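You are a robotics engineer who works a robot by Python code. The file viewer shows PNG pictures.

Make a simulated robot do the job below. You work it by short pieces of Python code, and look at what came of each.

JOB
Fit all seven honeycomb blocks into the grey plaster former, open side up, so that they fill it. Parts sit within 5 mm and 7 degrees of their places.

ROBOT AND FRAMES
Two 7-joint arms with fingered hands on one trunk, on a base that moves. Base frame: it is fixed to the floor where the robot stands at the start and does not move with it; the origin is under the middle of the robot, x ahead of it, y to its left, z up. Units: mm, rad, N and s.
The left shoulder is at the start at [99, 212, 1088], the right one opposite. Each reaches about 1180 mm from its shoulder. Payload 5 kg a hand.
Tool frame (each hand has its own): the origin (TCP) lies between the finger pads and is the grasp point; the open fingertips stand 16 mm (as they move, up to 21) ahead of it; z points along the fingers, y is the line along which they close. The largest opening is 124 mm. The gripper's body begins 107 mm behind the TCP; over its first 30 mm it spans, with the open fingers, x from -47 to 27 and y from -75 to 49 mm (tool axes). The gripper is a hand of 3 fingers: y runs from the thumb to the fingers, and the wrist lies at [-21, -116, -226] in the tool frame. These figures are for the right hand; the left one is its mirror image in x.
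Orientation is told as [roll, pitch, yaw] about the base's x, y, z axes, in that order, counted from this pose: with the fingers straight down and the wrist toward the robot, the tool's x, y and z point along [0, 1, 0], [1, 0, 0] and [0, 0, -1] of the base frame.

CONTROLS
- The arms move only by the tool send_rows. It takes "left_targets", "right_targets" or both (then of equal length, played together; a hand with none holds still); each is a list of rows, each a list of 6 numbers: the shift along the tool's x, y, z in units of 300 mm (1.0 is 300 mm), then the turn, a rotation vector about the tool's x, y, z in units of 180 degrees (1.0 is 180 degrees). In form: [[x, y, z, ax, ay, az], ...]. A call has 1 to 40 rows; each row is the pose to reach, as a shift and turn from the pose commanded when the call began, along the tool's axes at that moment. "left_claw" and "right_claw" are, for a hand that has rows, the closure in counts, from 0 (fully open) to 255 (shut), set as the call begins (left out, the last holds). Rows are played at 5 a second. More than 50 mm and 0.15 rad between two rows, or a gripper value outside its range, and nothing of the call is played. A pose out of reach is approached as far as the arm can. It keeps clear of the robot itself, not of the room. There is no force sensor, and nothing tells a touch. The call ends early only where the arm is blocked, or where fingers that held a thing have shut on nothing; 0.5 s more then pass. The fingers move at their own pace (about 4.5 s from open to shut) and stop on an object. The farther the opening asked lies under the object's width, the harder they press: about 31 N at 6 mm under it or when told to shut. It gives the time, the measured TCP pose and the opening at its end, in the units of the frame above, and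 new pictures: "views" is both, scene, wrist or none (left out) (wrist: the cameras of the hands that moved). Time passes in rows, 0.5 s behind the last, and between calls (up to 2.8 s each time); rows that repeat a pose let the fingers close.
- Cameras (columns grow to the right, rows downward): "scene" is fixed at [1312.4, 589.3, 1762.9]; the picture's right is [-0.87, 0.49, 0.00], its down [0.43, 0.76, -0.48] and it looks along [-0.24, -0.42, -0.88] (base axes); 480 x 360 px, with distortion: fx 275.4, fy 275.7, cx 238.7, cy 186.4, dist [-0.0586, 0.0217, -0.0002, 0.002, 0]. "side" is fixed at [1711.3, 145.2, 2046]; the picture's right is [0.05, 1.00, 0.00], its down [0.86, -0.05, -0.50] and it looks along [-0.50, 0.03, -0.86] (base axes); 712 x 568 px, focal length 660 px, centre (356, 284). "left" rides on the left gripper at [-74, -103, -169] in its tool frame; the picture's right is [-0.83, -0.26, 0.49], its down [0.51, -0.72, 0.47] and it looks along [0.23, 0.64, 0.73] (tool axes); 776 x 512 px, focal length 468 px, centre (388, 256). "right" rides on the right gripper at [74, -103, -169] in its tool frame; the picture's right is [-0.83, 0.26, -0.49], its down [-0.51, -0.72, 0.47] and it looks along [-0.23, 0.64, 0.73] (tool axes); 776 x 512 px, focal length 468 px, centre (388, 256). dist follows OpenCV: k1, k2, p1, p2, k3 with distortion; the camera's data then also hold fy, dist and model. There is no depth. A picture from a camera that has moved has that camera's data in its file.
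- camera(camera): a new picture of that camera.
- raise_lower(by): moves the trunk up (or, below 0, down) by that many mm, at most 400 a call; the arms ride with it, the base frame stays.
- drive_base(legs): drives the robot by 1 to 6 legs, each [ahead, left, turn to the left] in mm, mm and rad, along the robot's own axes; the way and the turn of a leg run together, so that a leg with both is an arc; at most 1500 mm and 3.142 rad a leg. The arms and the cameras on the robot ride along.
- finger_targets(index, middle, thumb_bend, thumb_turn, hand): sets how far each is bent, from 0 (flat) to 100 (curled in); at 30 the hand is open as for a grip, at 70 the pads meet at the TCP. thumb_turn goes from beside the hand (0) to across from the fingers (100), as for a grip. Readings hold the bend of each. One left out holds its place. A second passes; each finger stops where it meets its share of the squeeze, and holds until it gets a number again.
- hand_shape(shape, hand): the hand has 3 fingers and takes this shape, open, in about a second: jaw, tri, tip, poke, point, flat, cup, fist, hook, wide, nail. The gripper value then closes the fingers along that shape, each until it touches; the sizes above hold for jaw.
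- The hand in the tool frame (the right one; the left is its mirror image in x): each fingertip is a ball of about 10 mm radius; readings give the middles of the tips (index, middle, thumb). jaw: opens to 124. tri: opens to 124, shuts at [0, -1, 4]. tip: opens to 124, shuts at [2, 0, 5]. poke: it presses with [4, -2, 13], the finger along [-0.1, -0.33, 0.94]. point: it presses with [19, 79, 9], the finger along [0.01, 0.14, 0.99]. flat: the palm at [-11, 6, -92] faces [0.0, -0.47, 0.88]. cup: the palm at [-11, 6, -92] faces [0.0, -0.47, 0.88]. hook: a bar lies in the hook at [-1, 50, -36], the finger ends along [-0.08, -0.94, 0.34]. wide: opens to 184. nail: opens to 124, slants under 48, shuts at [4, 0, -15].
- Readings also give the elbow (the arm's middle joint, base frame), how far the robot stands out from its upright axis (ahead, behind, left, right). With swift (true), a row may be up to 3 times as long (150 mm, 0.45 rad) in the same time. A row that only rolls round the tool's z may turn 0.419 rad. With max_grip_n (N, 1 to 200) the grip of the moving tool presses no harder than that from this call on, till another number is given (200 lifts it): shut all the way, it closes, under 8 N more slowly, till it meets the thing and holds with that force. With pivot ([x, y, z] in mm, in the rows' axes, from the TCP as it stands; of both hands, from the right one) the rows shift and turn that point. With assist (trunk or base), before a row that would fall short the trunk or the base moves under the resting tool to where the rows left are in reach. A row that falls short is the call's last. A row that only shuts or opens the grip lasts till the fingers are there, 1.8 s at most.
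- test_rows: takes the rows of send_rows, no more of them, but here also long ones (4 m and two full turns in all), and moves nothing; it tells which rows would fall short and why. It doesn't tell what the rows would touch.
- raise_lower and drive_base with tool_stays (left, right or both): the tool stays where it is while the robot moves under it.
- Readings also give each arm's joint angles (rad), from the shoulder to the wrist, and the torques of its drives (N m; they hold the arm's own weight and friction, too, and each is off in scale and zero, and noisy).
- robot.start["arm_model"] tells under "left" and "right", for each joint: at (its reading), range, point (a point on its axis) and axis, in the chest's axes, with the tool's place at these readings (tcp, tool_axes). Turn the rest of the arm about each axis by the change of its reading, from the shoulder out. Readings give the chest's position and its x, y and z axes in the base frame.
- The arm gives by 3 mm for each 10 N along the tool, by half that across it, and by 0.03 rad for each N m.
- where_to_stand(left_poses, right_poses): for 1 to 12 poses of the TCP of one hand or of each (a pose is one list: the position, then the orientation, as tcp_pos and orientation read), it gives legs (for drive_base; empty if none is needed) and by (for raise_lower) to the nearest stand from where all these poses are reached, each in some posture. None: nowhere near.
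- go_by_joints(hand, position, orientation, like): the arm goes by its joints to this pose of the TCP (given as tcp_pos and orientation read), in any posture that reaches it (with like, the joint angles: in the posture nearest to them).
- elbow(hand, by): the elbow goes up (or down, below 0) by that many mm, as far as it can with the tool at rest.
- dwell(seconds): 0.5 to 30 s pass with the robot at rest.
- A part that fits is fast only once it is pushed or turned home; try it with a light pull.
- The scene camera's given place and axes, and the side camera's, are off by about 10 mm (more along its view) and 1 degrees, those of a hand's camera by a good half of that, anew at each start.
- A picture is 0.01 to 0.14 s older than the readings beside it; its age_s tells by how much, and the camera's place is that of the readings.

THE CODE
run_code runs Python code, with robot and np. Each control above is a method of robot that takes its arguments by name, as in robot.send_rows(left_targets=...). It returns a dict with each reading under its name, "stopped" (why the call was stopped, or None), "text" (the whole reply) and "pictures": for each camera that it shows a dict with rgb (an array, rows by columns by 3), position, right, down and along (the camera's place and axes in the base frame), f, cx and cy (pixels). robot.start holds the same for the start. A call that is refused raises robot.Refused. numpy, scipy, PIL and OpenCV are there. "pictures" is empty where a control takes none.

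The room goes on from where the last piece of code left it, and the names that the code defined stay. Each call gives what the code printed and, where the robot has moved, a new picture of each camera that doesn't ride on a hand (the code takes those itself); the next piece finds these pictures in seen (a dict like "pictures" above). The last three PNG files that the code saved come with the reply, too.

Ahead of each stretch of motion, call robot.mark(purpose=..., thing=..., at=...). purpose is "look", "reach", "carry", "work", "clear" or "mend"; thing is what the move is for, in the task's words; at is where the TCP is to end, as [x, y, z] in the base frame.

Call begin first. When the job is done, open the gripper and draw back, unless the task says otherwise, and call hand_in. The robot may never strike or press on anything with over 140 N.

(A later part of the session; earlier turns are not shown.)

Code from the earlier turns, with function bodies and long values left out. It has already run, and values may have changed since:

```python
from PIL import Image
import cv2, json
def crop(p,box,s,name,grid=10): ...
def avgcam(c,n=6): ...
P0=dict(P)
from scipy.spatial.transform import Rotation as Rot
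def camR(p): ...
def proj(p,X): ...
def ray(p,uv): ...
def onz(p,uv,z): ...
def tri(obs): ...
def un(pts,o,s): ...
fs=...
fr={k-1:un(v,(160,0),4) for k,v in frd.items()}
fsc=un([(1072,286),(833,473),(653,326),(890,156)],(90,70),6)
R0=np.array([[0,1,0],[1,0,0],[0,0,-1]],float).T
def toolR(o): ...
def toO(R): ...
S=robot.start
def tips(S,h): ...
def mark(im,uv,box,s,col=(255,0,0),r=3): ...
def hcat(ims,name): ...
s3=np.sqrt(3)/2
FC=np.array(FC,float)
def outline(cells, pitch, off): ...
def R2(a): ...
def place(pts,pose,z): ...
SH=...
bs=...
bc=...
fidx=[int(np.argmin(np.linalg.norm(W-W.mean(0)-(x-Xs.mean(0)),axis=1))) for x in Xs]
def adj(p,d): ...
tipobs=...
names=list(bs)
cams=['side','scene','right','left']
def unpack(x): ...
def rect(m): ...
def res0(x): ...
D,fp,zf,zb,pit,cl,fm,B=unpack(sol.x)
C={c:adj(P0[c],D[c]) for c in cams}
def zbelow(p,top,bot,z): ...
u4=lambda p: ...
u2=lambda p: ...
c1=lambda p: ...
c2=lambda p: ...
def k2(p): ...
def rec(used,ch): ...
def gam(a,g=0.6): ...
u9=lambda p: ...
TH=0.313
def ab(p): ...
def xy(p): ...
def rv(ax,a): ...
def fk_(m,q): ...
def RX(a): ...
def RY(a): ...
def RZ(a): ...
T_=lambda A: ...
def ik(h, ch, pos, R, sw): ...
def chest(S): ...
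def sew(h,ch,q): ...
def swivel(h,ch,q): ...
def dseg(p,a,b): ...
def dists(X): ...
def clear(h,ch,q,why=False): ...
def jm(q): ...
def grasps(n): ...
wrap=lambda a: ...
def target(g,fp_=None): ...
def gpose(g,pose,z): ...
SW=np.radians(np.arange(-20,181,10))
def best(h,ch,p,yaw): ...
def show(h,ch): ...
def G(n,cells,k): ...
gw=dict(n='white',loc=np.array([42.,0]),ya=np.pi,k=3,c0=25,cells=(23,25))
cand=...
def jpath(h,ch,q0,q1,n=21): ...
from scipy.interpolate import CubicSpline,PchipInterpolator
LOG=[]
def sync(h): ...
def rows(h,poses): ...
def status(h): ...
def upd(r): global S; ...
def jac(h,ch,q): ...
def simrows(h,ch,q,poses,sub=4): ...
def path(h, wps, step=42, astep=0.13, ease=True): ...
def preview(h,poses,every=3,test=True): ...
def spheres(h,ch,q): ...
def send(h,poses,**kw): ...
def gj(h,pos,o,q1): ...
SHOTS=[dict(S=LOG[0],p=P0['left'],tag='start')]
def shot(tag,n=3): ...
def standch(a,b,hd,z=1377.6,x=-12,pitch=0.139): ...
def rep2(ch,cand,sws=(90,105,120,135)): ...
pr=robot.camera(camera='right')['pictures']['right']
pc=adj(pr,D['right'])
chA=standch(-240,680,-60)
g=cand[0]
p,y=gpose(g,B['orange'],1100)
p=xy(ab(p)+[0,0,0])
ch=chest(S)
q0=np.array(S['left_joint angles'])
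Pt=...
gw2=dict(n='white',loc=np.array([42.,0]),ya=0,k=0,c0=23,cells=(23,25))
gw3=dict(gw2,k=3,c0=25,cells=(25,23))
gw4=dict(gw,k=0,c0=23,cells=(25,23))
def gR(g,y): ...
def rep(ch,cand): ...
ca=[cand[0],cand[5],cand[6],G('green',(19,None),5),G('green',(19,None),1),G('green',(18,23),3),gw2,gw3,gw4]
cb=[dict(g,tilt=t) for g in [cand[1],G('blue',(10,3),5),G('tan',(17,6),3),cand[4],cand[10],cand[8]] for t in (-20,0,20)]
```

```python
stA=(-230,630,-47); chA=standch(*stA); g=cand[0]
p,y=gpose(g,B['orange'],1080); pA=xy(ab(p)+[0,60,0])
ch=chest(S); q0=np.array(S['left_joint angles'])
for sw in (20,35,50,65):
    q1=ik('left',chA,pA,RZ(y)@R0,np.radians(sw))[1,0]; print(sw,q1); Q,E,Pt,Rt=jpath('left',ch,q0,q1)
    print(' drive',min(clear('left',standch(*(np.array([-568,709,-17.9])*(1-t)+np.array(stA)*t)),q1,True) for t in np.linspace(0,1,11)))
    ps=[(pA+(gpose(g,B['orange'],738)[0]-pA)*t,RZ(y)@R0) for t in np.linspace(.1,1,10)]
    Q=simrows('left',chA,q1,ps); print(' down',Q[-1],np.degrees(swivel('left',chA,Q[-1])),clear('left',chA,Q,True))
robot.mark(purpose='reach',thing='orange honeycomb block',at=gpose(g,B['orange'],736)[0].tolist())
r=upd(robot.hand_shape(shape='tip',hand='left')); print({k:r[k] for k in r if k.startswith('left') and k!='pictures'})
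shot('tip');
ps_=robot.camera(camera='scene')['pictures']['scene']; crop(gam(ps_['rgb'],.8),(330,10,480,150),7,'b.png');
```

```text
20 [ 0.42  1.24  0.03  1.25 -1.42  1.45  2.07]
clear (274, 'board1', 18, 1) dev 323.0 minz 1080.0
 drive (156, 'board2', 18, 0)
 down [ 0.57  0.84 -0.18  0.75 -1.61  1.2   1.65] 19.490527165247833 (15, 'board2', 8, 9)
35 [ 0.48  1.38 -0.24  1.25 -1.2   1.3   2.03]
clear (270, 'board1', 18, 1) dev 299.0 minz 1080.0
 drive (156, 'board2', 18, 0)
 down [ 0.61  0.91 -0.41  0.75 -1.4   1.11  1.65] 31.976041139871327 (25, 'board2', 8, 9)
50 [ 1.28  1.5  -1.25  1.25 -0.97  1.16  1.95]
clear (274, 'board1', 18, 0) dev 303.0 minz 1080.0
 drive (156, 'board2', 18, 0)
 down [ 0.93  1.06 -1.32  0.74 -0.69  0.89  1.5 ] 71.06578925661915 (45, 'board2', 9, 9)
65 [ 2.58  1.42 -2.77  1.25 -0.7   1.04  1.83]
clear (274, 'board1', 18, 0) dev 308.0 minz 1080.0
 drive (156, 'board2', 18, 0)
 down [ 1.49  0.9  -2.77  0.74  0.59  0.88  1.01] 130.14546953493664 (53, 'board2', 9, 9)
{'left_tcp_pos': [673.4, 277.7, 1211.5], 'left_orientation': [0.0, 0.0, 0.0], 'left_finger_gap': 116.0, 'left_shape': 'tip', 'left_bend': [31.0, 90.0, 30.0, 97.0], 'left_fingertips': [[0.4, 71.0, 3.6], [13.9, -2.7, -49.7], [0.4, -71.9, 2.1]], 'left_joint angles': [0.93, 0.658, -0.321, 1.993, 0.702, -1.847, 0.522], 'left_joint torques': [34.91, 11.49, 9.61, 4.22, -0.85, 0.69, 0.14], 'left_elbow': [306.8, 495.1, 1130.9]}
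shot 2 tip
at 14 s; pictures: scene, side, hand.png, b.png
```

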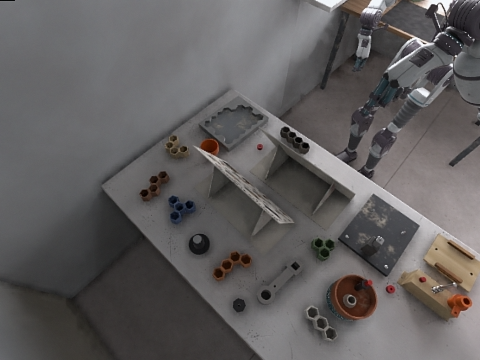

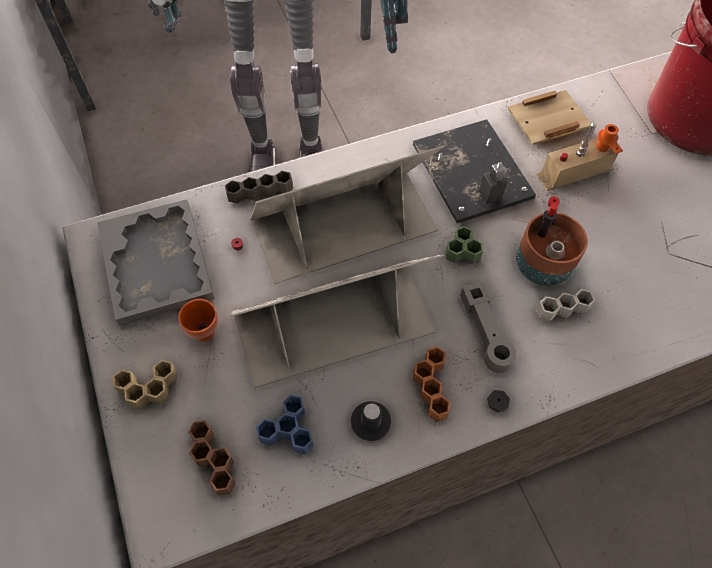

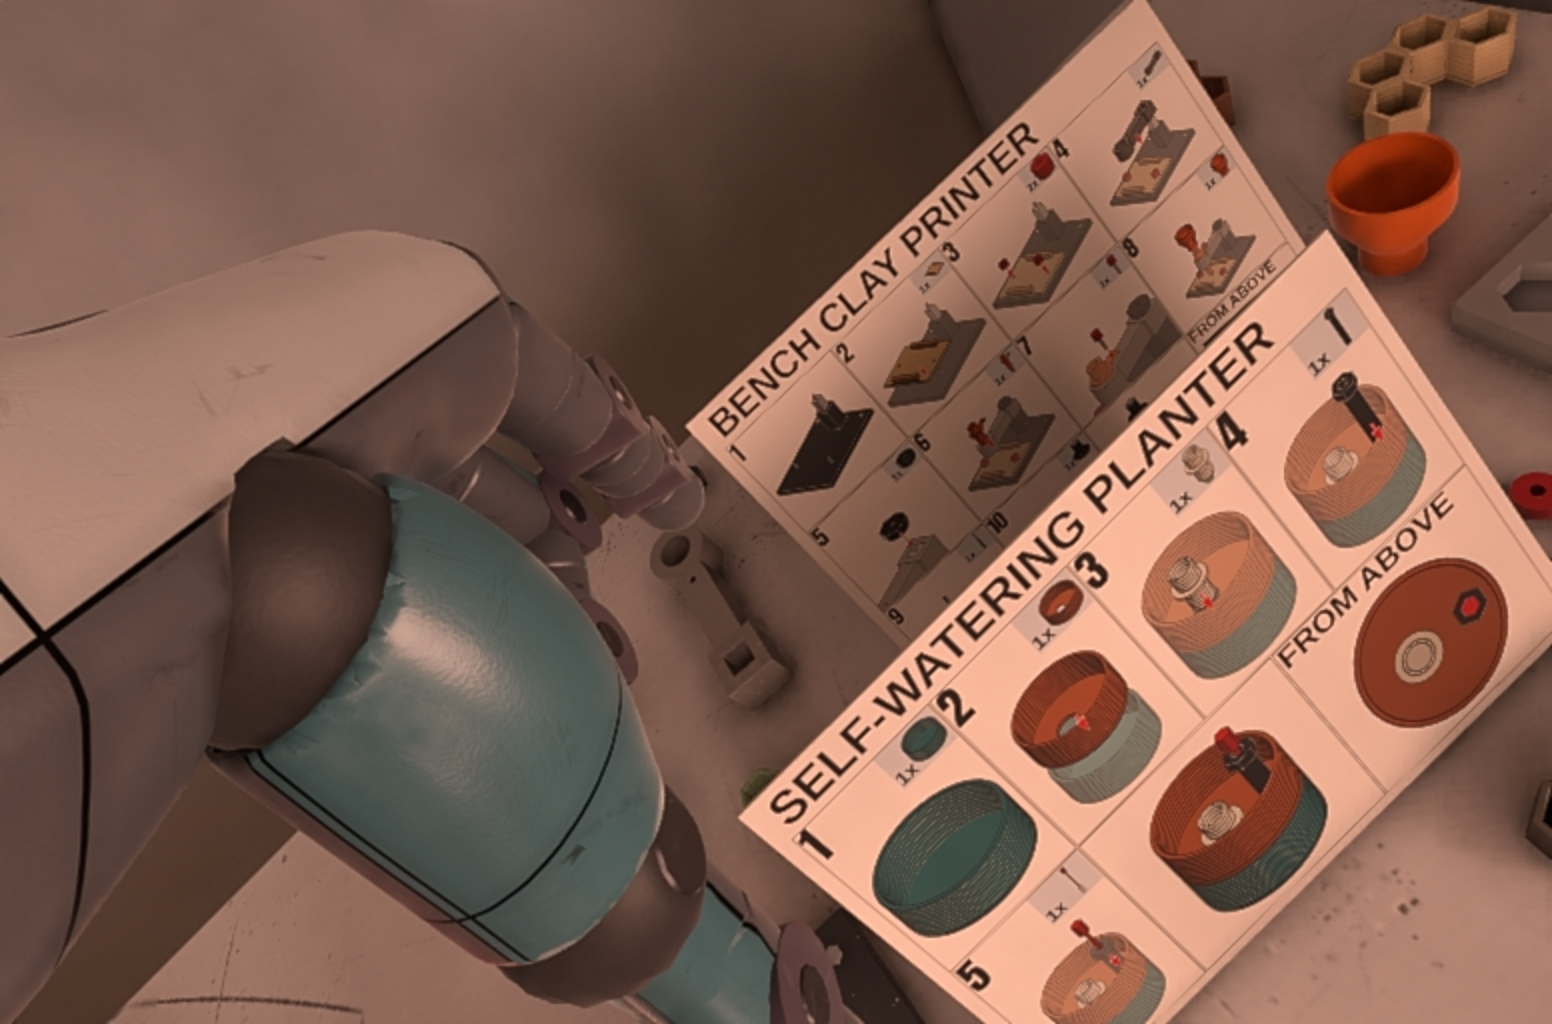

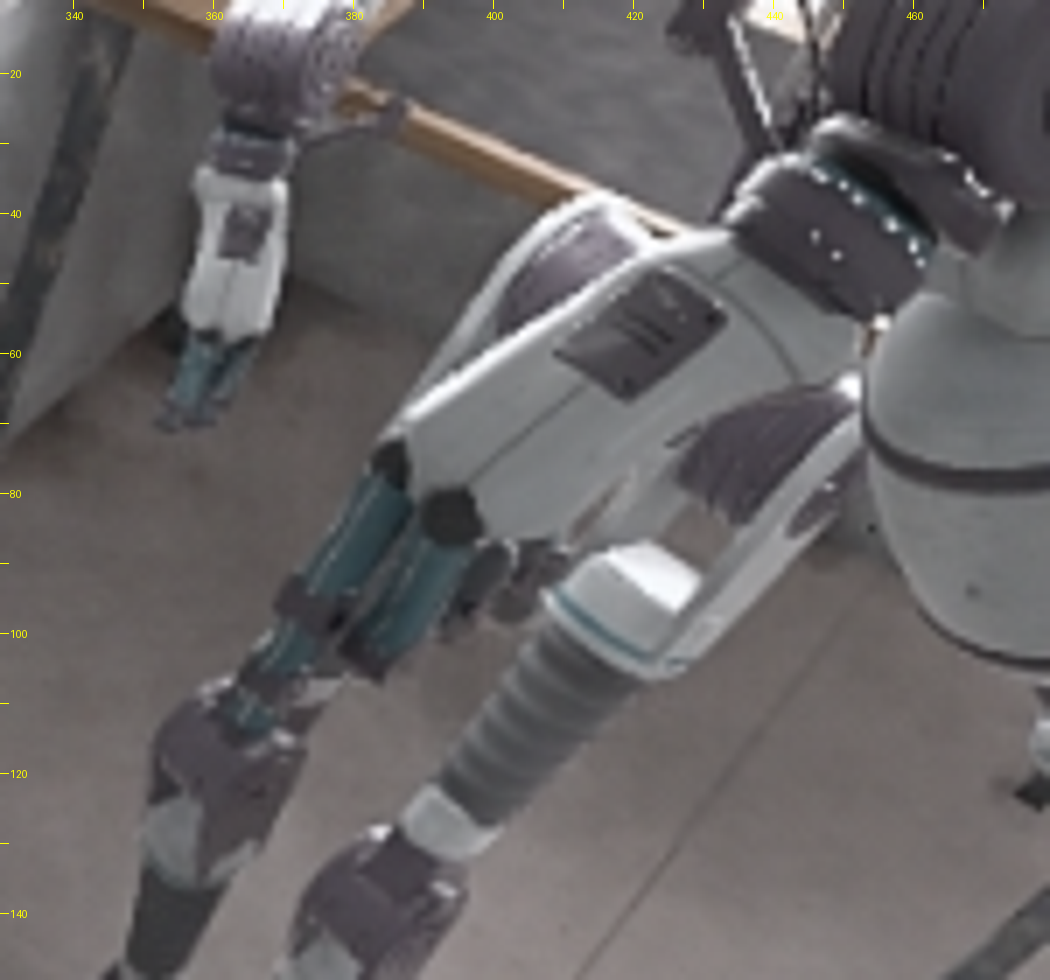

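```python
q0=np.array(S['left_joint angles']); q1=ik('left',chA,pA,RZ(y)@R0,np.radians(42))[1,0]
for t in (.75,.8,.85):
    qm=q0+(q1-q0)*t; print(qm); Q,E,Pt,Rt=jpath('left',ch,q0,qm); print(ab(Pt[-1]),toO(Rt[-1]), ab(sew('left',chA,qm)[3]))
```

```text
[ 0.71  1.25 -0.46  1.44 -0.64  0.46  1.63]
clear (272, 'board1', 18, 1) dev 135.0 minz 1210.0
[ 357.08 1017.32 1222.35] [ 0.45 -0.8  -0.8 ] [[ 728.11  450.27 1222.18]]
[ 0.7   1.29 -0.47  1.4  -0.73  0.61  1.7 ]
clear (272, 'board1', 18, 1) dev 180.0 minz 1187.0
[ 333.68 1046.36 1186.99] [ 0.39 -0.66 -0.82] [[ 721.76  487.03 1186.84]]
[ 0.68  1.33 -0.48  1.36 -0.82  0.77  1.78]
clear (272, 'board1', 18, 1) dev 221.0 minz 1152.0
[ 305.38 1083.55 1152.08] [ 0.3  -0.51 -0.83] [[ 715.09  533.31 1151.95]]
at 14 s; pictures: none, as the robot has not moved
```

```python
qm=q0+(q1-q0)*.78; _,_,_,Pt,Rt=sew('left',ch,qm)
r=gj('left',Pt[0],toO(Rt[0]),qm)
def leg(st):
    x,y_,hd=S['robot x, y, heading']; d=(xy(st[:2])-[x,y_])@R2(hd); th=wrap(TH+np.radians(st[2])-hd)
    if abs(th)>1e-3: d=np.linalg.solve(np.array([[np.sin(th),-(1-np.cos(th))],[1-np.cos(th),np.sin(th)]])/th,d)
    return [float(d[0]),float(d[1]),float(th)]
def drive(st):
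    l=leg(st); r=upd(robot.drive_base(legs=[l])); sync('left');sync('right')
    x,y_,hd=S['robot x, y, heading']; print('leg',l,'at',ab([x,y_]),np.degrees(hd-TH),r['stopped'],r['stands out']); status('left'); return r
if not r['stopped'] and np.abs(np.array(S['left_joint angles'])-qm).max()<.5:
    drive((-330,645,-47)); shot('mid drive')
```

```text
t 20.2 stop None tcp [ 767.3  590.8 1202.2] ab [ 343. 1034. 1202.] o [0.415, -0.722, -0.813] err [-0.29  0.45  0.95] gap 116.0
  q [ 0.69  1.27 -0.45  1.42 -0.71  0.55  1.68] sw 37 elbow [-254. 1306. 1260.] chest [-580.  712. 1378.] pitch 0.137 (305, 'board1', 19, 0)
leg [237.73669284127757, 73.13299884925277, -0.513304748437335] at [-327.96  649.12] -45.836623610465864 None [821.0, 444.0, 802.0, 588.0]
t 22.6 stop None tcp [1201.2  178.5 1201.6] ab [ 629.  508. 1202.] o [0.415, -0.723, -1.298] err [0. 0. 0.] gap 116.0
  q [ 0.7   1.27 -0.45  1.42 -0.71  0.55  1.68] sw 37 elbow [ 231. 1025. 1255.] chest [-338.  658. 1378.] pitch 0.137 (225, 'board2', 19, 0)
shot 3 mid drive
at 23 s; pictures: scene, side, hand.png
```

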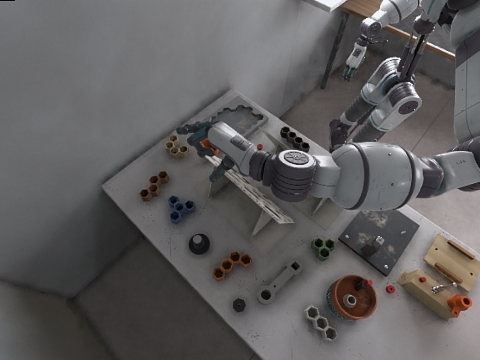

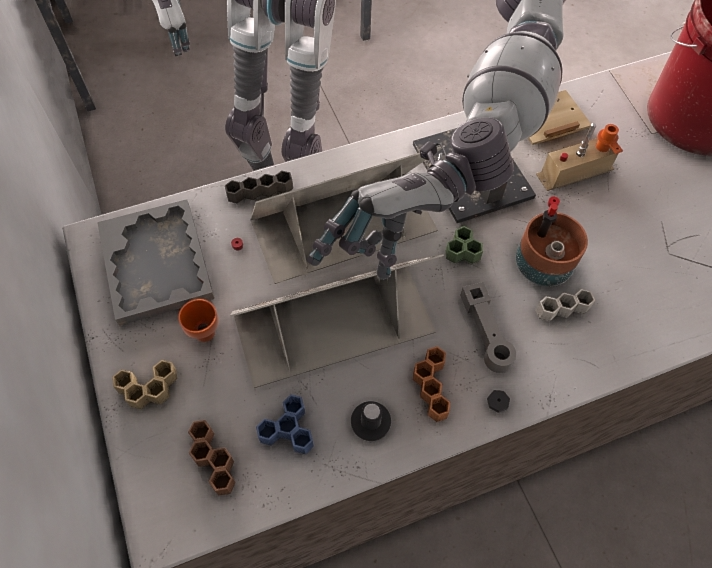

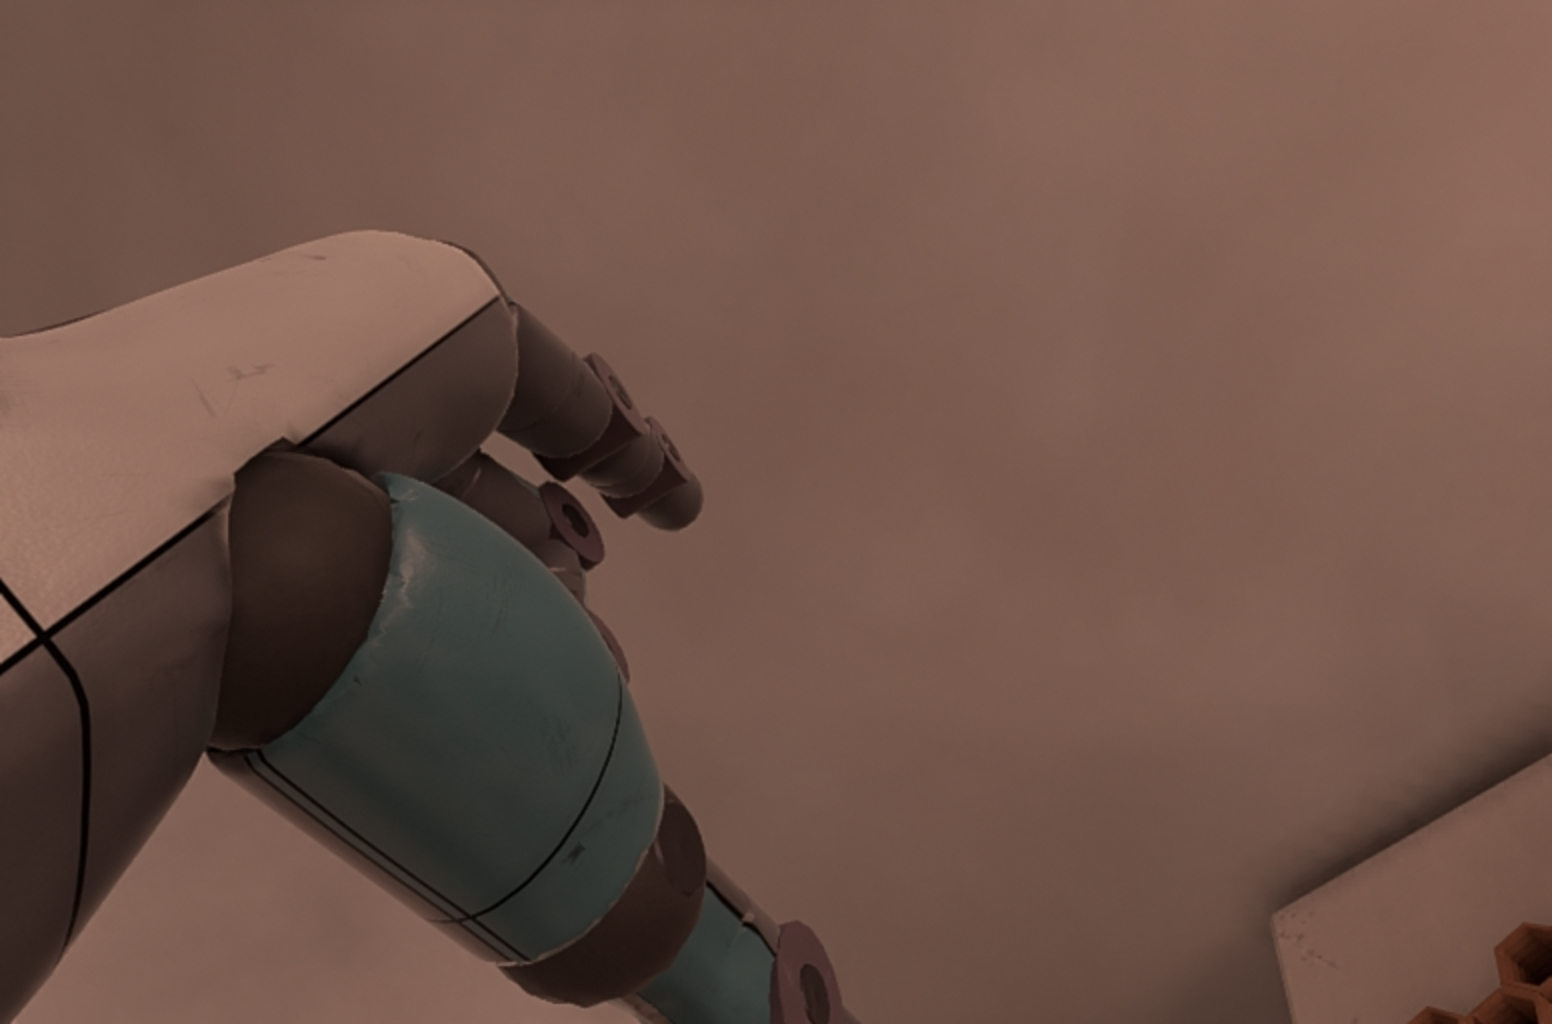

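```python
FIX=[dict(S=LOG[-1],side=seen['side'],scene=seen['scene'])]
drive(stA)
p,y=gpose(g,B['orange'],736); Rg=RZ(y)@R0
ps=path('left',[(xy([700,660,1030]),Rg),(p+[0,0,170],Rg)]); Q=preview('left',ps,2)
```

```text
leg [81.38582338392035, 57.78036015508608, -0.020304748437335096] at [-279.15  636.58] -46.40958140559668 stopped in leg 1: the robot was blocked (the scanner: something stands in the base's way); the commanded pose is now the measured one [821.0, 444.0, 802.0, 588.0]
t 28.4 stop stopped in leg 1: the robot was blocked (the scanner: something stands in the base's way); the commanded pose is now the measured one tcp [1253.1  177.7 1201. ] ab [ 678.  492. 1201.] o [0.416, -0.722, -1.307] err [0. 0. 0.] gap 116.0
  q [ 0.7   1.27 -0.45  1.42 -0.71  0.55  1.68] sw 37 elbow [ 281. 1014. 1259.] chest [-287.  648. 1378.] pitch 0.137 (227, 'board2', 16, 0)
0 [ 681.  505. 1196.] phi -93 [ 0.74  1.29 -0.5   1.39 -0.75  0.61  1.73] sw 37 (234, 'board2', 16) jm 1.12
2 [ 690.  555. 1171.] phi -92 [ 0.91  1.3  -0.63  1.27 -0.94  0.88  1.88] sw 35 (245, 'board2', 19) jm 1.12
4 [ 699.  604. 1134.] phi -92 [ 1.05  1.26 -0.73  1.13 -1.11  1.13  1.96] sw 32 (235, 'board2', 19) jm 0.87
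6 [ 703.  650. 1073.] phi -91 [ 1.11  1.2  -0.81  0.98 -1.24  1.3   1.96] sw 34 (202, 'board2', 18) jm 0.71
8 [696. 661. 994.] phi -91 [ 1.02  1.17 -0.83  0.93 -1.22  1.24  1.9 ] sw 39 (154, 'board2', 18) jm 0.77
10 [689. 663. 922.] phi -91 [ 0.94  1.13 -0.83  0.88 -1.19  1.17  1.82] sw 43 (120, 'board2', 16) jm 0.84
11 [688. 664. 906.] phi -91 [ 0.92  1.11 -0.83  0.86 -1.18  1.16  1.8 ] sw 44 (107, 'board2', 16) jm 0.82
worst (107, 'board2', 16, 11) n 12
every row is in reach
at 28 s; pictures: scene, side
```

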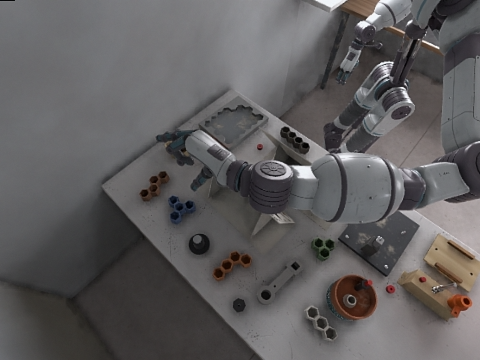

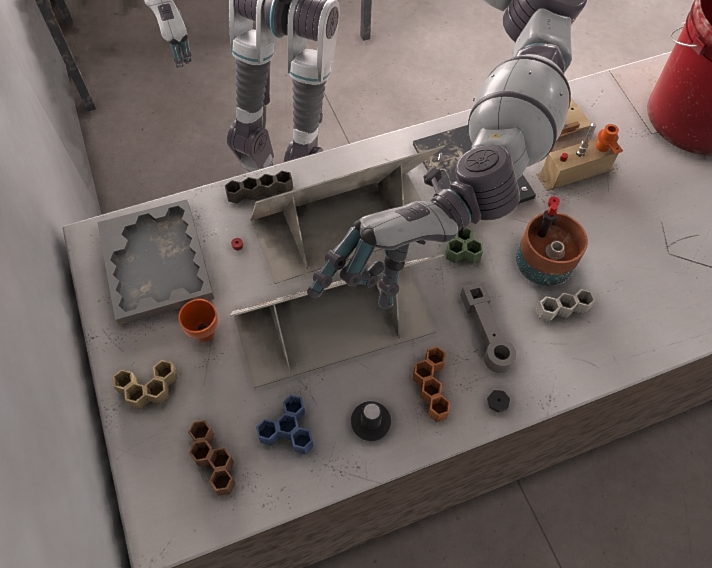

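```python
FIX.append(dict(S=LOG[-1],side=seen['side'],scene=seen['scene']))
def standch(a,b,hd,d=0):
    R=RZ(TH+np.radians(hd)); return (xy([a,b,1378-d])+R@[-13+95*d/279,0,0],R@RY(.137+.492*d/279))
ca=[cand[0],dict(cand[0],tilt=10),G('green',(19,None),5),gw2,gw3]
for d in (40,80,120):
    print(d);rep(standch(-279,637,-46.4,d),ca)
def search(n,hs,sts,tilts=(-25,-12,0,12,25),gs=None,top=8,mj=.2):
    L=[];seen_=set()
    for g_ in gs or grasps(n):
      key=(tuple(g_['loc'].round()),round(np.degrees(g_['ya']))%360)
      if key in seen_ or g_.get('off',0)>22: continue
      seen_.add(key)
      p_,y_=gpose(g_,B[n],736)
      for h in hs:
        bb=None
        for st in sts:
          ch_=standch(*st)
          for t in tilts:
            Q=ik(h,ch_,p_,gR(dict(tilt=t),y_),SW)
            if Q is None or Q[0,0,3]<.45: continue
            c=clear(h,ch_,Q[0]); c[~(jm(Q[:2])>mj).any(0)]=-200
            c3=np.minimum(np.minimum(c[:-2],c[2:]),c[1:-1]); i=c3.argmax()
            if bb is None or c3[i]>bb[0]: bb=(round(c3[i]),h,st,t,round(np.degrees(wrap(y_-TH))),g_['need'][0]=='in',round(np.degrees(SW[i+1])),clear(h,ch_,Q[0,i+1],True)[1:3])
        if bb: L.append(bb)
    L.sort(key=lambda l:-l[0])
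    for l in L[:top]: print(n,l)
stsL=[(-280,b,hd,d) for b in (270,350,450) for hd in (-45,-60,-75,-90) for d in (0,50,100,180)]
stsR=[(-280,b,hd,d) for b in (270,350,450) for hd in (0,25,50,75) for d in (0,50,100,180,280)]
for n in ('blue','brown','tan'):
    search(n,['left'],stsL,top=5); search(n,['right'],stsR,top=4)
```

```text
40
orange (19, 8)      0  |  -91 ----011222........... ----011222333........ |   87 ..................... ..............3333...
orange (19, 8)     10  |  -91 ----011222........... ----011222333........ |   87 ..................... ..............333....
green  (19, None)   0  | -142 ....3333333.......... ....3333333.......... | -152 ...64310---02468..... ...64310---024689....
white  (23, 25)     0  |   81 -11111111111......... .....1111111......... |   -2 ....4444421134444.... ....4.......34444....
white  (25, 23)     0  |   81 -11111111111......... .....1111111......... |  177 .....55555555555..... .....555555555555....
80
orange (19, 8)      0  |  -91 -----22333........... -----2233344......... |   87 ..................... ..............3333...
orange (19, 8)     10  |  -91 ----112233........... ----11223333......... |   87 ..................... ..............3333...
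green  (19, None)   0  | -142 ....33333...........3 ....33333...........3 | -152 ....31------0257..... ....31------02579....
white  (23, 25)     0  |   81 01111111111.......... .....111111.......... |   -2 .....4431----34444... .....4......-34444...
white  (25, 23)     0  |   81 01111111111.......... .....111111.......... |  177 .......100135555..... .......1001355555....
120
orange (19, 8)      0  |  -91 -----23344........... -----233444.......... |   87 ...............3..... ...............333...
orange (19, 8)     10  |  -91 ----223333..........1 ----2233334.........1 |   87 ..................... ...............333...
green  (19, None)   0  | -142 ....3333...........33 ....3333...........33 | -152 .....0-------1468.... .....0-------1468....
white  (23, 25)     0  |   81 111111111...........1 ....11111..........11 |   -2 .....44....---4444... .....4.......-4444...
white  (25, 23)     0  |   81 111111111...........1 ....11111..........11 |  177 ........----2555..... ........----25555....
blue (71, 'left', (-280, 450, -90, 180), 25, 55, True, 140, ('board2', 9))
blue (71, 'left', (-280, 450, -90, 180), 25, 55, True, 140, ('board2', 9))
blue (63, 'left', (-280, 350, -90, 180), 12, 115, False, 150, ('board2', 8))
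blue (57, 'left', (-280, 270, -90, 100), -25, 175, False, 120, ('board2', 8))
blue (57, 'left', (-280, 270, -90, 0), 12, 115, True, 130, ('board2', 18))
blue (79, 'right', (-280, 270, 75, 0), 25, 55, True, 110, ('board2', 8))
blue (79, 'right', (-280, 270, 75, 0), 25, 55, True, 110, ('board2', 8))
blue (71, 'right', (-280, 270, 75, 0), -12, 115, False, 90, ('board2', 9))
blue (70, 'right', (-280, 270, 75, 0), 25, 55, False, 110, ('board2', 16))
brown (96, 'left', (-280, 270, -90, 100), 12, 138, False, 100, ('table', 18))
brown (96, 'left', (-280, 270, -90, 100), 12, 138, False, 100, ('table', 18))
brown (70, 'left', (-280, 270, -90, 100), 0, -162, True, 110, ('board2', 8))
brown (70, 'left', (-280, 270, -90, 100), 0, -162, True, 110, ('board2', 8))
brown (61, 'left', (-280, 350, -90, 0), 12, 18, True, 90, ('wall', 16))
brown (92, 'right', (-280, 450, 0, 100), 0, 18, True, -10, ('board2', 16))
brown (92, 'right', (-280, 450, 0, 100), 0, 18, True, -10, ('board2', 16))
brown (89, 'right', (-280, 270, 75, 180), 12, 138, False, 80, ('board2', 7))
brown (89, 'right', (-280, 270, 75, 180), 12, 138, False, 80, ('board2', 7))
tan (80, 'left', (-280, 270, -90, 0), 12, 175, False, 90, ('wall', 11))
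tan (67, 'left', (-280, 270, -90, 0), -25, -125, False, 110, ('board2', 9))
tan (66, 'left', (-280, 450, -90, 0), -12, -5, False, 70, ('funnel', 13))
tan (51, 'left', (-280, 350, -90, 0), -12, -125, True, 90, ('wall', 18))
tan (49, 'left', (-280, 270, -45, 0), 12, -65, True, 100, ('funnel', 20))
tan (75, 'right', (-280, 450, 25, 0), -25, -125, False, 100, ('board2', 9))
tan (63, 'right', (-280, 270, 50, 280), -12, -5, False, 160, ('funnel', 20))
tan (61, 'right', (-280, 450, 75, 0), 25, 175, False, 70, ('board2', 9))
tan (58, 'right', (-280, 270, 75, 100), -12, -125, True, 140, ('wall', 18))
at 28 s; pictures: none, as the robot has not moved
```

```python
r=upd(robot.raise_lower(by=-70)); sync('left');sync('right'); status('left'); status('right')
print(standch(-279,637,-46.4,70)[0],S['chest position'])
ps=path('left',[(xy([700,650,1010]),Rg),(p+[0,0,170],Rg)]); Q=preview('left',ps,3)
if clear('left',chest(S),Q).min()>70:
    send('left',ps,left_claw=154); print(S['left_fingertips']); shot('orange hover');
```

```text
t 31.9 stop None tcp [1252.3  176.8 1133.5] ab [ 677.  491. 1134.] o [0.414, -0.719, -1.312] err [0. 0. 0.] gap 116.0
  q [ 0.78  1.43 -0.45  1.53 -0.41  0.47  1.49] sw 33 elbow [ 298. 1028. 1235.] chest [-254.  613. 1309.] pitch 0.364 (158, 'board2', 16, 0)
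t 31.9 stop None tcp [ 145.  -259.8  632.8] ab [-511.  417.  633.] o [0.003, 0.202, 0.302] err [0. 0. 0.] gap 40.0
  q [-1.03  0.79  0.02  2.24  0.41 -0.37 -0.33] sw 55 elbow [-864.  452. 1210.] chest [-254.  613. 1309.] pitch 0.364 (205, 'self', 16, 0)
[ 306.94   15.98 1308.  ] [328.4, 5.7, 1309.3]
0 [ 680.  503. 1132.] phi -93 [ 0.85  1.44 -0.51  1.51 -0.51  0.54  1.6 ] sw 32 (172, 'board2', 16) jm 1.00
3 [ 695.  571. 1109.] phi -92 [ 1.14  1.39 -0.65  1.33 -0.97  0.99  1.97] sw 22 (207, 'board2', 19) jm 1.02
6 [ 702.  641. 1035.] phi -91 [ 1.26  1.31 -0.75  1.14 -1.21  1.31  2.05] sw 20 (178, 'board2', 18) jm 0.70
9 [690. 663. 922.] phi -91 [ 1.08  1.31 -0.78  1.12 -1.13  1.16  1.93] sw 33 (120, 'board2', 16) jm 0.84
10 [688. 664. 906.] phi -91 [ 1.06  1.3  -0.78  1.12 -1.12  1.14  1.91] sw 35 (107, 'board2', 16) jm 0.86
worst (107, 'board2', 16, 10) n 11
every row is in reach
t 34.6 stop None tcp [1210.2  344.9  906.2] ab [689. 664. 906.] o [0.0, 0.0, -1.278] err [1.38 0.75 0.2 ] gap 49.6
  q [ 1.05  1.3  -0.76  1.11 -1.12  1.15  1.92] sw 34 elbow [ 319.  980. 1198.] chest [-255.  613. 1309.] pitch 0.368 (107, 'board2', 16, 0)
[[-0.6, 34.5, 4.7], [13.1, -4.4, -56.6], [-0.2, -36.4, 3.4]]
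shot 4 orange hover
at 35 s; pictures: scene, side, hand.png
```

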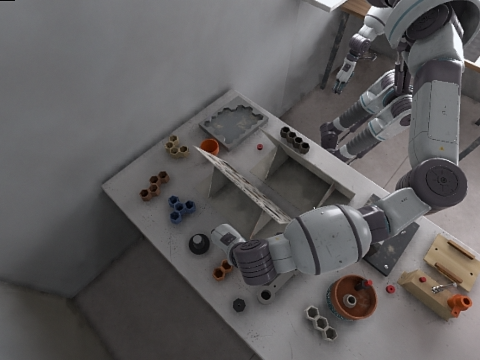

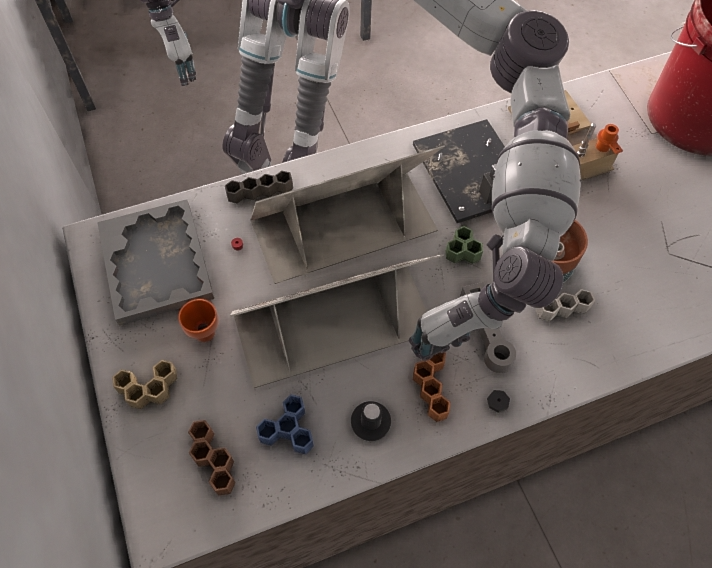

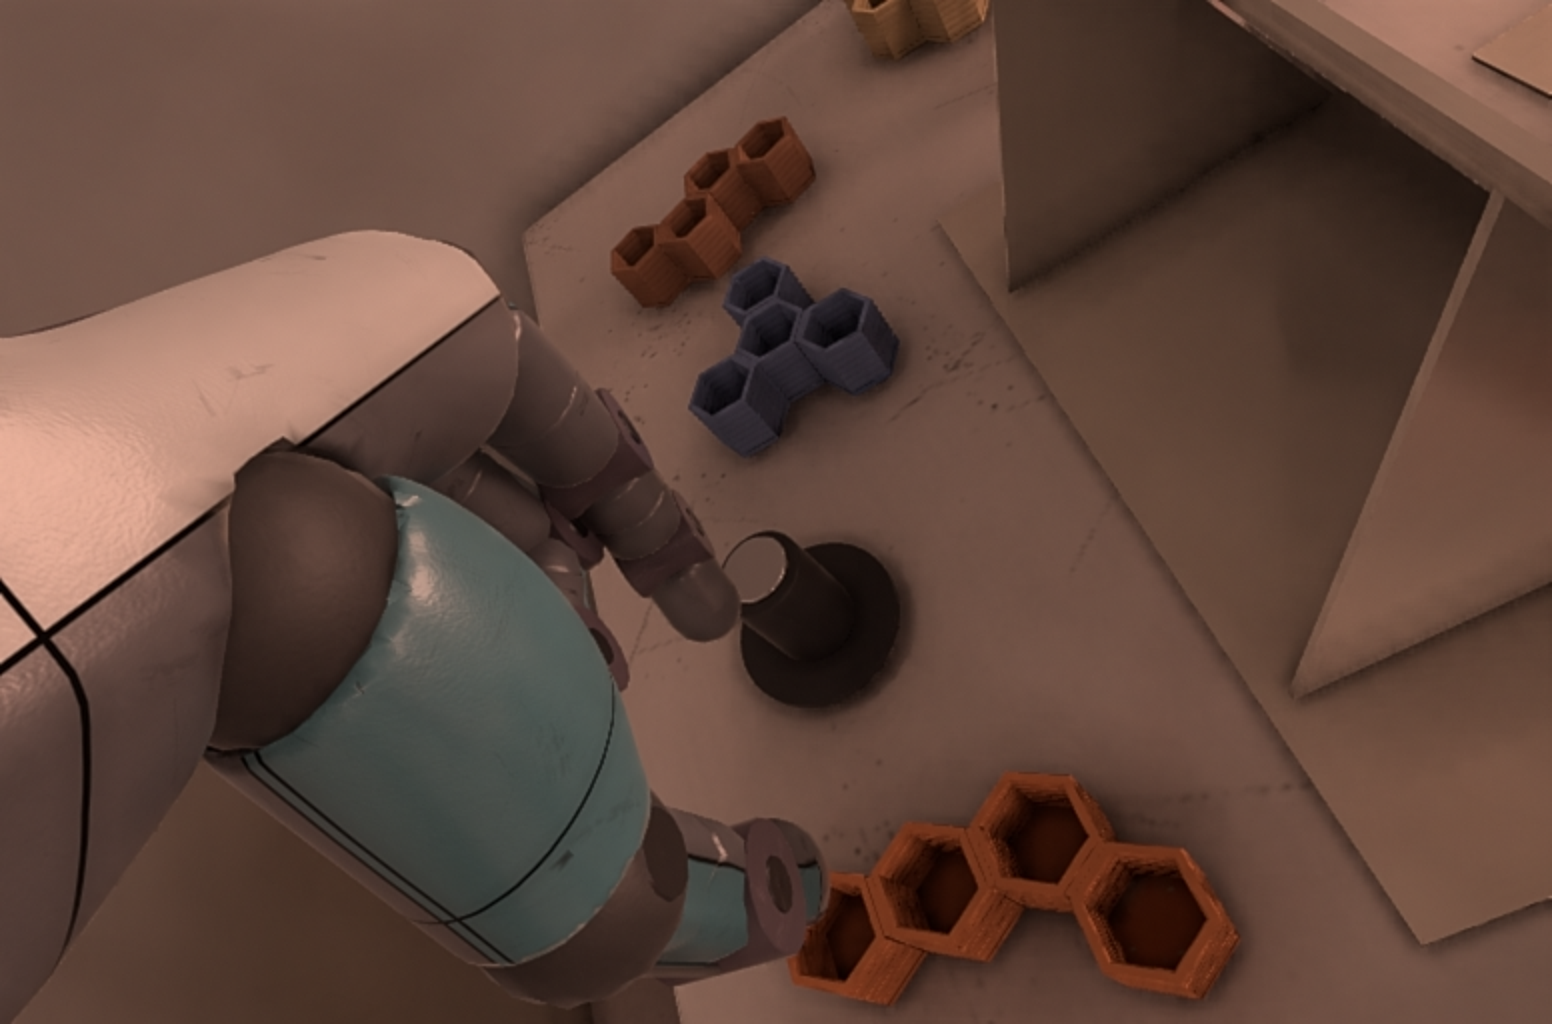

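```python
from scipy.ndimage import map_coordinates,gaussian_filter
FIX.append(dict(S=LOG[-1],side=seen['side'],scene=seen['scene']))
def standch(a,b,hd,d=0):
    f=PchipInterpolator([0,69,279,560],[[-13,.137],[33,.364],[82,.629],[115,.85]])(d)
    R=RZ(TH+np.radians(hd)); return (xy([a,b,1378-d])+R@[f[0],0,0],R@RY(f[1]))
PAR={'side':D['side'].copy(),'scene':D['scene'].copy(),'right':D['right'].copy(),'left':D['left'].copy(),'fp':np.array(fp),'fz':np.array([731.]),'zb':np.array([743.]),
     'bd':np.array([1.2,16.2,36.,28.]),'fd':np.r_[0.,17.7,29.,fm]}
for n in names: PAR['t_'+n]=np.array(B[n])
GR={}  # name -> (param names, function, robust)
def prior(k,mu,sg): GR['prior_'+k]=([k],lambda v,mu=np.array(mu,float),sg=np.array(sg,float):(v-mu)/sg,False)
for c in cams: prior(c,np.zeros(6),np.array([7,7,12,.7,.7,.7])*(1 if c in('side','scene') else .55))
prior('bd',[1.2,16.2,36,28],[.5,.5,2,2]); prior('fd',PAR['fd'],[.5,2,2,2,2,2,2])
GR['ht']=(['fz','zb','fd'],lambda a,b,c:np.array([(b[0]-(a[0]-c[2])-40)/2]),False)
for c in ('side','scene','right'):
    for j,(h,i,uv) in enumerate(tipobs[c]): GR['tip%s%d'%(c,j)]=([c],lambda d,c=c,X=tips(robot.start,h)[i],uv=uv:(proj(adj(P0[c],d),X)[0]-uv)/(2 if c=='right' else .8),False)
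def fW(f,z,fd): return place(np.r_[FO0[fidx]+FO1[fidx]*fd[0],rect(fd[3:])],f,z[0])
FO0=outline(FC,42,0);FO1=outline(FC,42,1)-FO0
GR['f_side']=(['side','fp','fz','fd'],lambda d,f,z,fd:(proj(adj(P0['side'],d),fW(f,z,fd))-fs).ravel()/.6,False)
GR['f_right']=(['right','fp','fz','fd'],lambda d,f,z,fd:(proj(adj(P0['right'],d),fW(f,z,fd)[list(fr)])-np.array(list(fr.values()))).ravel()/.7,False)
GR['f_scene']=(['scene','fp','fz','fd'],lambda d,f,z,fd:(proj(adj(P0['scene'],d),fW(f,z,fd)[40:])-fsc).ravel()/.6,False)
for n in names:
    for c,o_ in (('side',bs),('scene',bc)): GR['b_%s_%s'%(n,c)]=([c,'t_'+n,'zb'],lambda d,b,z,c=c,n=n,uv=o_[n]:(proj(adj(P0[c],d),place(SH[n]*42,b,z[0]))-uv).ravel()/.5,False)
def solve(free=None,it=4,only=None):
    ks=[k for k in PAR if free is None or k in free]; off=dict(zip(ks,np.r_[0,np.cumsum([len(PAR[k]) for k in ks])])); N=sum(len(PAR[k]) for k in ks)
    for _ in range(it):
        H=np.eye(N)*1e-6;b=np.zeros(N)
        for gn,(pn,f,rob) in GR.items():
            if not any(k in off for k in pn) or (only and not only(gn)):continue
            v=[PAR[k] for k in pn]; r0=f(*v); J=[];ix=[]
            for a,k in enumerate(pn):
                if k not in off: continue
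                for j in range(len(v[a])):
                    w=list(v);w[a]=v[a].copy();w[a][j]+=1e-5;J.append((f(*w)-r0)/1e-5);ix.append(off[k]+j)
            J=np.array(J).T; w=rob/(1+(r0/.5)**2) if rob else np.ones(len(r0))
            H[np.ix_(ix,ix)]+=J.T@(J*w[:,None]); b[ix]+=J.T@(w*r0)
        dx=-np.linalg.solve(H,b)
        for k in ks: PAR[k]=PAR[k]+dx[off[k]:off[k]+len(PAR[k])]
    sd_=np.sqrt(np.diag(np.linalg.inv(H))); return {k:sd_[off[k]:off[k]+len(PAR[k])] for k in ks}
HEX=np.array([[np.cos(a),np.sin(a)] for a in np.pi/6+np.arange(6)*np.pi/3])/s3
def mkmodel(n):
    E=[]  # (basis a, basis b, kind); basis: (1+ndims,3)
    if n=='former':
        def V(i,dz=None):
            v=np.zeros((8,3));v[0,:2]=FO0[i];v[1,:2]=FO1[i]
            if dz:v[dz,2]=-1
            return v
        for i in range(40): E+=[(V(i-1),V(i),'top'),(V(i-1,2),V(i,2),'floor')]
        def U(i,dz=None):
            v=np.zeros((8,3));a,b=[(4,6),(5,6),(5,7),(4,7)][i];v[a,0]=1;v[b,1]=1
            if dz:v[dz,2]=-1
            return v
        for i in range(4): E+=[(U(i-1),U(i),'rect'),(U(i-1,3),U(i,3),'rect')]
    else:
        O0=outline(SH[n],42,0);O1=O0-outline(SH[n],42,1)
        def V(i,dz=None):
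            v=np.zeros((5,3));v[0,:2]=O0[i];v[1,:2]=O1[i]
            if dz:v[dz,2]=-1
            return v
        for i in range(len(O0)): E+=[(V(i-1),V(i),'top'),(V(i-1,3),V(i,3),'bot'),(V(i),V(i,3),'vert')]
        for c in SH[n]:
            def U(i,dz=None):
                v=np.zeros((5,3));v[0,:2]=c*42;v[2,:2]=HEX[i]
                if dz:v[dz,2]=-1
                return v
            for i in range(6): E+=[(U(i-1),U(i),'in'),(U(i-1,4),U(i,4),'floor')]
    A=[];Tn=[];K=[];I=[]
    for j,(a,b,k) in enumerate(E):
        for t in (np.linspace(.03,.97,25) if k=='rect' else np.linspace(.18,.82,5)): A.append(a+(b-a)*t);Tn.append(b-a);K.append(k);I.append(j)
    return np.array(A),np.array(Tn),np.array(K),np.array(I)
MOD={n:mkmodel(n) for n in names+['former']}
def toolpose(sh,e):
    R=toolR(sh['S']['left_orientation']); return np.array(sh['S']['left_tcp_pos'])+e[:3],Rot.from_rotvec(e[3:]/1000).as_matrix()@R
sh=SHOTS[4]; t_,R_=toolpose(sh,np.zeros(6)); MP=R_.T@(sh['p']['position']-t_); MR=R_.T@camR(sh['p'])
for sh in SHOTS: t_,R_=toolpose(sh,np.zeros(6)); print(R_.T@(sh['p']['position']-t_),np.degrees(Rot.from_matrix(MR.T@R_.T@camR(sh['p'])).as_rotvec()))
```

```text
[ -73.44 -102.24 -168.45] [0.07 0.04 0.04]
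[ -72.9  -102.61 -167.5 ] [-0.01  0.17 -0.09]
[ -73.5 -102.3 -167.5] [-0.07  0.13 -0.16]
[ -73.72 -103.43 -169.09] [ 0.09  0.19 -0.07]
[ -74.7  -103.88 -166.9 ] [0. 0. 0.]
at 35 s; pictures: none, as the robot has not moved
```

```python
def avgmount():
    global MP,MR
    L=[];Rs=[]
    for sh in SHOTS: t_,R_=toolpose(sh,np.zeros(6)); L.append(R_.T@(sh['p']['position']-t_)); Rs.append(R_.T@camR(sh['p']))
    MP=np.mean(L,0);MR=Rot.from_matrix(Rs).mean().as_matrix()
avgmount()
def rvm(v):
    a=np.linalg.norm(v); return np.eye(3) if a<1e-12 else rv(v/a,a)
def mount(d): return MP+MR@d[:3],MR@rvm(np.radians(d[3:]))
def tpose(i,e=None):
    sh=SHOTS[i]; e=PAR.get('e%d'%i,np.zeros(6)) if e is None else e
    if 'cR' not in sh: sh['cR']=camR(sh['p'])
    R=sh['cR']@MR.T; return sh['p']['position']-R@MP+e[:3],rvm(e[3:]/1000)@R
def cpose(i,d=None,e=None):
    t,R=tpose(i,e); mp,mR=mount(PAR['left'] if d is None else d); return t+R@mp,R@mR
def pj(c,X):
    q=(np.atleast_2d(X)-c[0])@c[1]; return 468.3*q[:,:2]/q[:,2:]+[387.5,255.5]
def reg(i):
    k='e%d'%i
    if k not in PAR: PAR[k]=np.zeros(6); prior(k,np.zeros(6),[.4,.4,.4,1.2,1.2,1.2])
    return k
# object keys: 'fp' former, 't_x' on table, 'p_x...' placed, 'h_x...' held (6 dof in tool frame)
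def oname(k): return 'former' if k=='fp' else k.split('_')[1]
def odeps(k): return {'f':['fp','fz','fd'],'t':[k,'zb','bd'],'p':[k,'zp','bd'],'h':[k,'zb','bd']}[k[0]]
FLIP=np.diag([1.,-1,-1])
def opose(k,i,v=None,z=None,e=None):
    dp=odeps(k); v=PAR[k] if v is None else v; z=PAR[dp[1]] if z is None else z
    if k[0]=='h':
        t,R=tpose(i,e); return t+R@v[:3],R@rvm(np.r_[v[3:5],0])@RZ(v[5])@FLIP
    return np.r_[v[:2],z[0]],rv((0,0,1),v[2])
PAR['zp']=np.array([753.5]); GR['zp']=(['zp','zb','fd'],lambda a,b,c:np.array([(a[0]-b[0]-(c[2]-c[1]))/.5]),False)
NRM=np.array([[np.cos(a),np.sin(a)] for a in np.arange(3)*np.pi/3])
def inside(n,L,tol=.5):
    cells=(FC if n=='former' else SH[n])*42; out=np.zeros(len(L),bool); m=(L[:,2]<-tol)&(L[:,2]>-40)&(np.abs(L[:,:2]-cells.mean(0)).max(1)<(150 if n=='former' else 90)); L=L[m]
    if not len(L): return out
    hd=np.abs((L[:,None,:2]-cells)@NRM.T).max(2).min(1)
    if n=='former':
        f=PAR['fd']; out[m]=(L[:,0]>f[3]+tol)&(L[:,0]<f[4]-tol)&(L[:,1]<f[5]-tol)&(L[:,1]>f[6]+tol)&((hd>21+f[0]+tol)|(L[:,2]<-f[1]-tol))
    else:
        b=PAR['bd']; out[m]=(hd<21-b[0]-tol)&((hd>b[1]+tol)|(L[:,2]<-b[3]-tol))
    return out
def handmask(i):
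    m=np.zeros((512,776),np.uint8); cv2.fillPoly(m,[np.array([(0,160),(185,106),(245,120),(268,160),(300,195),(300,290),(322,335),(332,395),(350,420),(350,460),(325,495),(285,511),(235,495),(100,385),(0,511)])],1)
    mt=mount(PAR['left']); ft=np.array(SHOTS[i]['S']['left_fingertips']); u=pj(mt,ft)
    I=lambda p:tuple(int(v) for v in p)
    cv2.line(m,I(u[0]),(280,205),1,50); cv2.line(m,I(u[0]*.7+np.array([280,205])*.3),(280,205),1,66); cv2.line(m,I(u[2]),(330,440),1,56); cv2.line(m,I(u[2]+(-14,16)),(320,450),1,84)
    return m.astype(bool)
def visible(i,k,objs):
    n=oname(k);A,Tn,K,I=MOD[n];dv=np.r_[1,PAR[odeps(k)[2]]];t,R=opose(k,i);X=(dv@A)@R.T+t;c=cpose(i)
    u=pj(c,X);tg=pj(c,X+.01*(dv@Tn)@R.T)-u;ln=np.linalg.norm(tg,axis=1);tg/=ln[:,None]
    ok=(((X-c[0])@c[1])[:,2]>30)&(u[:,0]>5)&(u[:,0]<770)&(u[:,1]>5)&(u[:,1]<506)&(ln*100>5)
    ui=np.clip(np.nan_to_num(u),0,[775,511]).astype(int); ok&=~handmask(i)[ui[:,1],ui[:,0]]
    if 'mask' in SHOTS[i]: ok&=~SHOTS[i]['mask'][ui[:,1],ui[:,0]]
    idx=np.where(ok)[0]
    if len(idx):
        d=c[0]-X[idx];d/=np.linalg.norm(d,axis=1)[:,None];ss=np.r_[np.arange(1,12,.7),np.arange(12,60,1.5),np.arange(60,260,4)];Y=(X[idx][:,None]+d[:,None]*ss[:,None]).reshape(-1,3)
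        occ=np.zeros(len(Y),bool)
        for o in objs: to,Ro=opose(o,i); occ|=inside(oname(o),(Y-to)@Ro,.3 if o==k else -1)
        q=ab(Y); occ|=(np.hypot(q[:,0]-392,q[:,1]-249)<np.where(q[:,2]>740,39,24))&(q[:,2]<795)
        ok[idx[occ.reshape(len(idx),-1).any(1)]]=False
    return u,np.c_[-tg[:,1],tg[:,0]],ok
def match(i,k,objs,w=3.,wt=.5,kinds=None):
    e=reg(i);sh=SHOTS[i]
    if 'g' not in sh: sh['g']=gaussian_filter(np.sqrt(sh['p']['rgb'].astype(float)+8),(.6,.6,0))
    u,nr,ok=visible(i,k,objs);A,Tn,K,I=MOD[oname(k)]
    if kinds: ok&=np.isin(K,kinds)
    idx=np.where(ok)[0]; gn='m%d_%s'%(i,k); GR.pop(gn,None)
    if len(idx)<6: return 0
    s=np.arange(-w-.5,w+.51,.25);tg=np.c_[nr[:,1],-nr[:,0]]
    pts=u[idx][:,None,None]+nr[idx][:,None,None]*s[None,:,None,None]+tg[idx][:,None,None]*np.array([-1.5,-.5,.5,1.5])[None,None,:,None]
    v=np.stack([map_coordinates(sh['g'][...,c],[pts[...,1],pts[...,0]],order=1,mode='nearest').mean(2) for c in range(3)],-1)
    gm=np.linalg.norm(v[:,4:]-v[:,:-4],axis=2);s=s[2:-2]
    pk=np.zeros_like(gm,bool);pk[:,1:-1]=(gm[:,1:-1]>=gm[:,2:])&(gm[:,1:-1]>=gm[:,:-2])
    sc=np.sqrt(gm)*pk*np.exp(-.5*(s/(.8*w))**2);j=sc.argmax(1);ar=np.arange(len(idx));good=(sc[ar,j]>0)&(gm[ar,j]>.1);j=np.clip(j,1,len(s)-2)
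    a,b,c=gm[ar,j-1],gm[ar,j],gm[ar,j+1];so=s[j]+.25*np.clip(.5*(a-c)/(a-2*b+c-1e-9),-1,1)
    idx=idx[good];m=u[idx]+nr[idx]*so[good][:,None];N=nr[idx];AA=A[idx]
    if len(idx)<6: return 0
    def f(d,e,v,z,dm):
        t,R=opose(k,i,v,z,e); return ((pj(cpose(i,d,e),(np.r_[1,dm]@AA)@R.T+t)-m)*N).sum(1)
    GR[gn]=(['left',e]+odeps(k),f,wt); sh.setdefault('m',{})[k]=(m,K[idx]); return len(idx)
def resid(gn): pn,f,_=GR[gn]; return f(*[PAR[k] for k in pn])
def overlay(i,objs,name='a.png',box=None,s=None,g=.75,extra=None):
    V=[visible(i,k,objs) for k in objs]
    if box is None:
        U=np.concatenate([u[ok] for u,_,ok in V]); box=(*np.maximum(U.min(0)-25,0).astype(int),*np.minimum(U.max(0)+25,[776,512]).astype(int))
    s=s or max(2,min(6,int(1500/max(box[2]-box[0],(box[3]-box[1])*1.2))))
    im=crop(gam(SHOTS[i]['p']['rgb'],g),box,s,None,grid=20)
    for u,_,ok in V: mark(im,u[ok],box,s,(0,255,0),1)
    mark(im,pj(mount(PAR['left']),np.array(SHOTS[i]['S']['left_fingertips']))[[0,2]],box,s,(0,255,255),4)
    if extra is not None: mark(im,pj(cpose(i),extra),box,s,(255,0,255),3)
    if name: im.save(name)
    return im
def tipadd(i,j,uv):
    GR['tipL%d_%d'%(i,j)]=(['left'],lambda d,X=np.array(SHOTS[i]['S']['left_fingertips'][j]),uv=uv:(pj(mount(d),X)[0]-uv)/1.6,False)
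tipadd(0,0,(348.7,241.3));tipadd(0,1,(314.2,263.5));tipadd(3,0,u2((671,498)));tipadd(4,0,u2((703,605)))
def cells_add(i,k,d):
    e=reg(i); ii=list(d); uv=u2(list(d.values()))
    def f(dd,e,v,z,dm):
        t,R=opose(k,i,v,z,e); return (pj(cpose(i,dd,e),np.c_[SH[oname(k)][ii]*42,np.zeros(len(ii))]@R.T+t)-uv).ravel()/2
    GR['c%d_%s'%(i,k)]=(['left',e]+odeps(k),f,False)
cells_add(4,'t_orange',{0:(1146,906),1:(1036,832),2:(925,881)})
cells_add(4,'t_blue',{0:(767,330),1:(721,388),2:(832,319),3:(753,288)})
cells_add(4,'t_brown',{0:(763,139),1:(708,172),2:(684,219),3:(635,248)})
cells_add(2,'t_tan',{0:(1484,24),1:(1422,32),2:(1378,68),3:(1398,96)})
sd=solve(); print({k:PAR[k] for k in ['left','zb','t_orange','fp','fz','e4']})
overlay(4,['t_orange','t_blue','t_brown']);
```

```text
{'left': array([ 6.43, -2.1 , -3.53,  0.29, -0.08,  0.27]), 'zb': array([742.35]), 't_orange': array([1156.4 ,  366.7 ,   -0.75]), 'fp': array([ 747.3 , -221.93,    0.28]), 'fz': array([731.04]), 'e4': array([ 0.01,  0.01,  0.08, -0.33, -0.1 , -0.15])}
at 35 s; pictures: a.png
```

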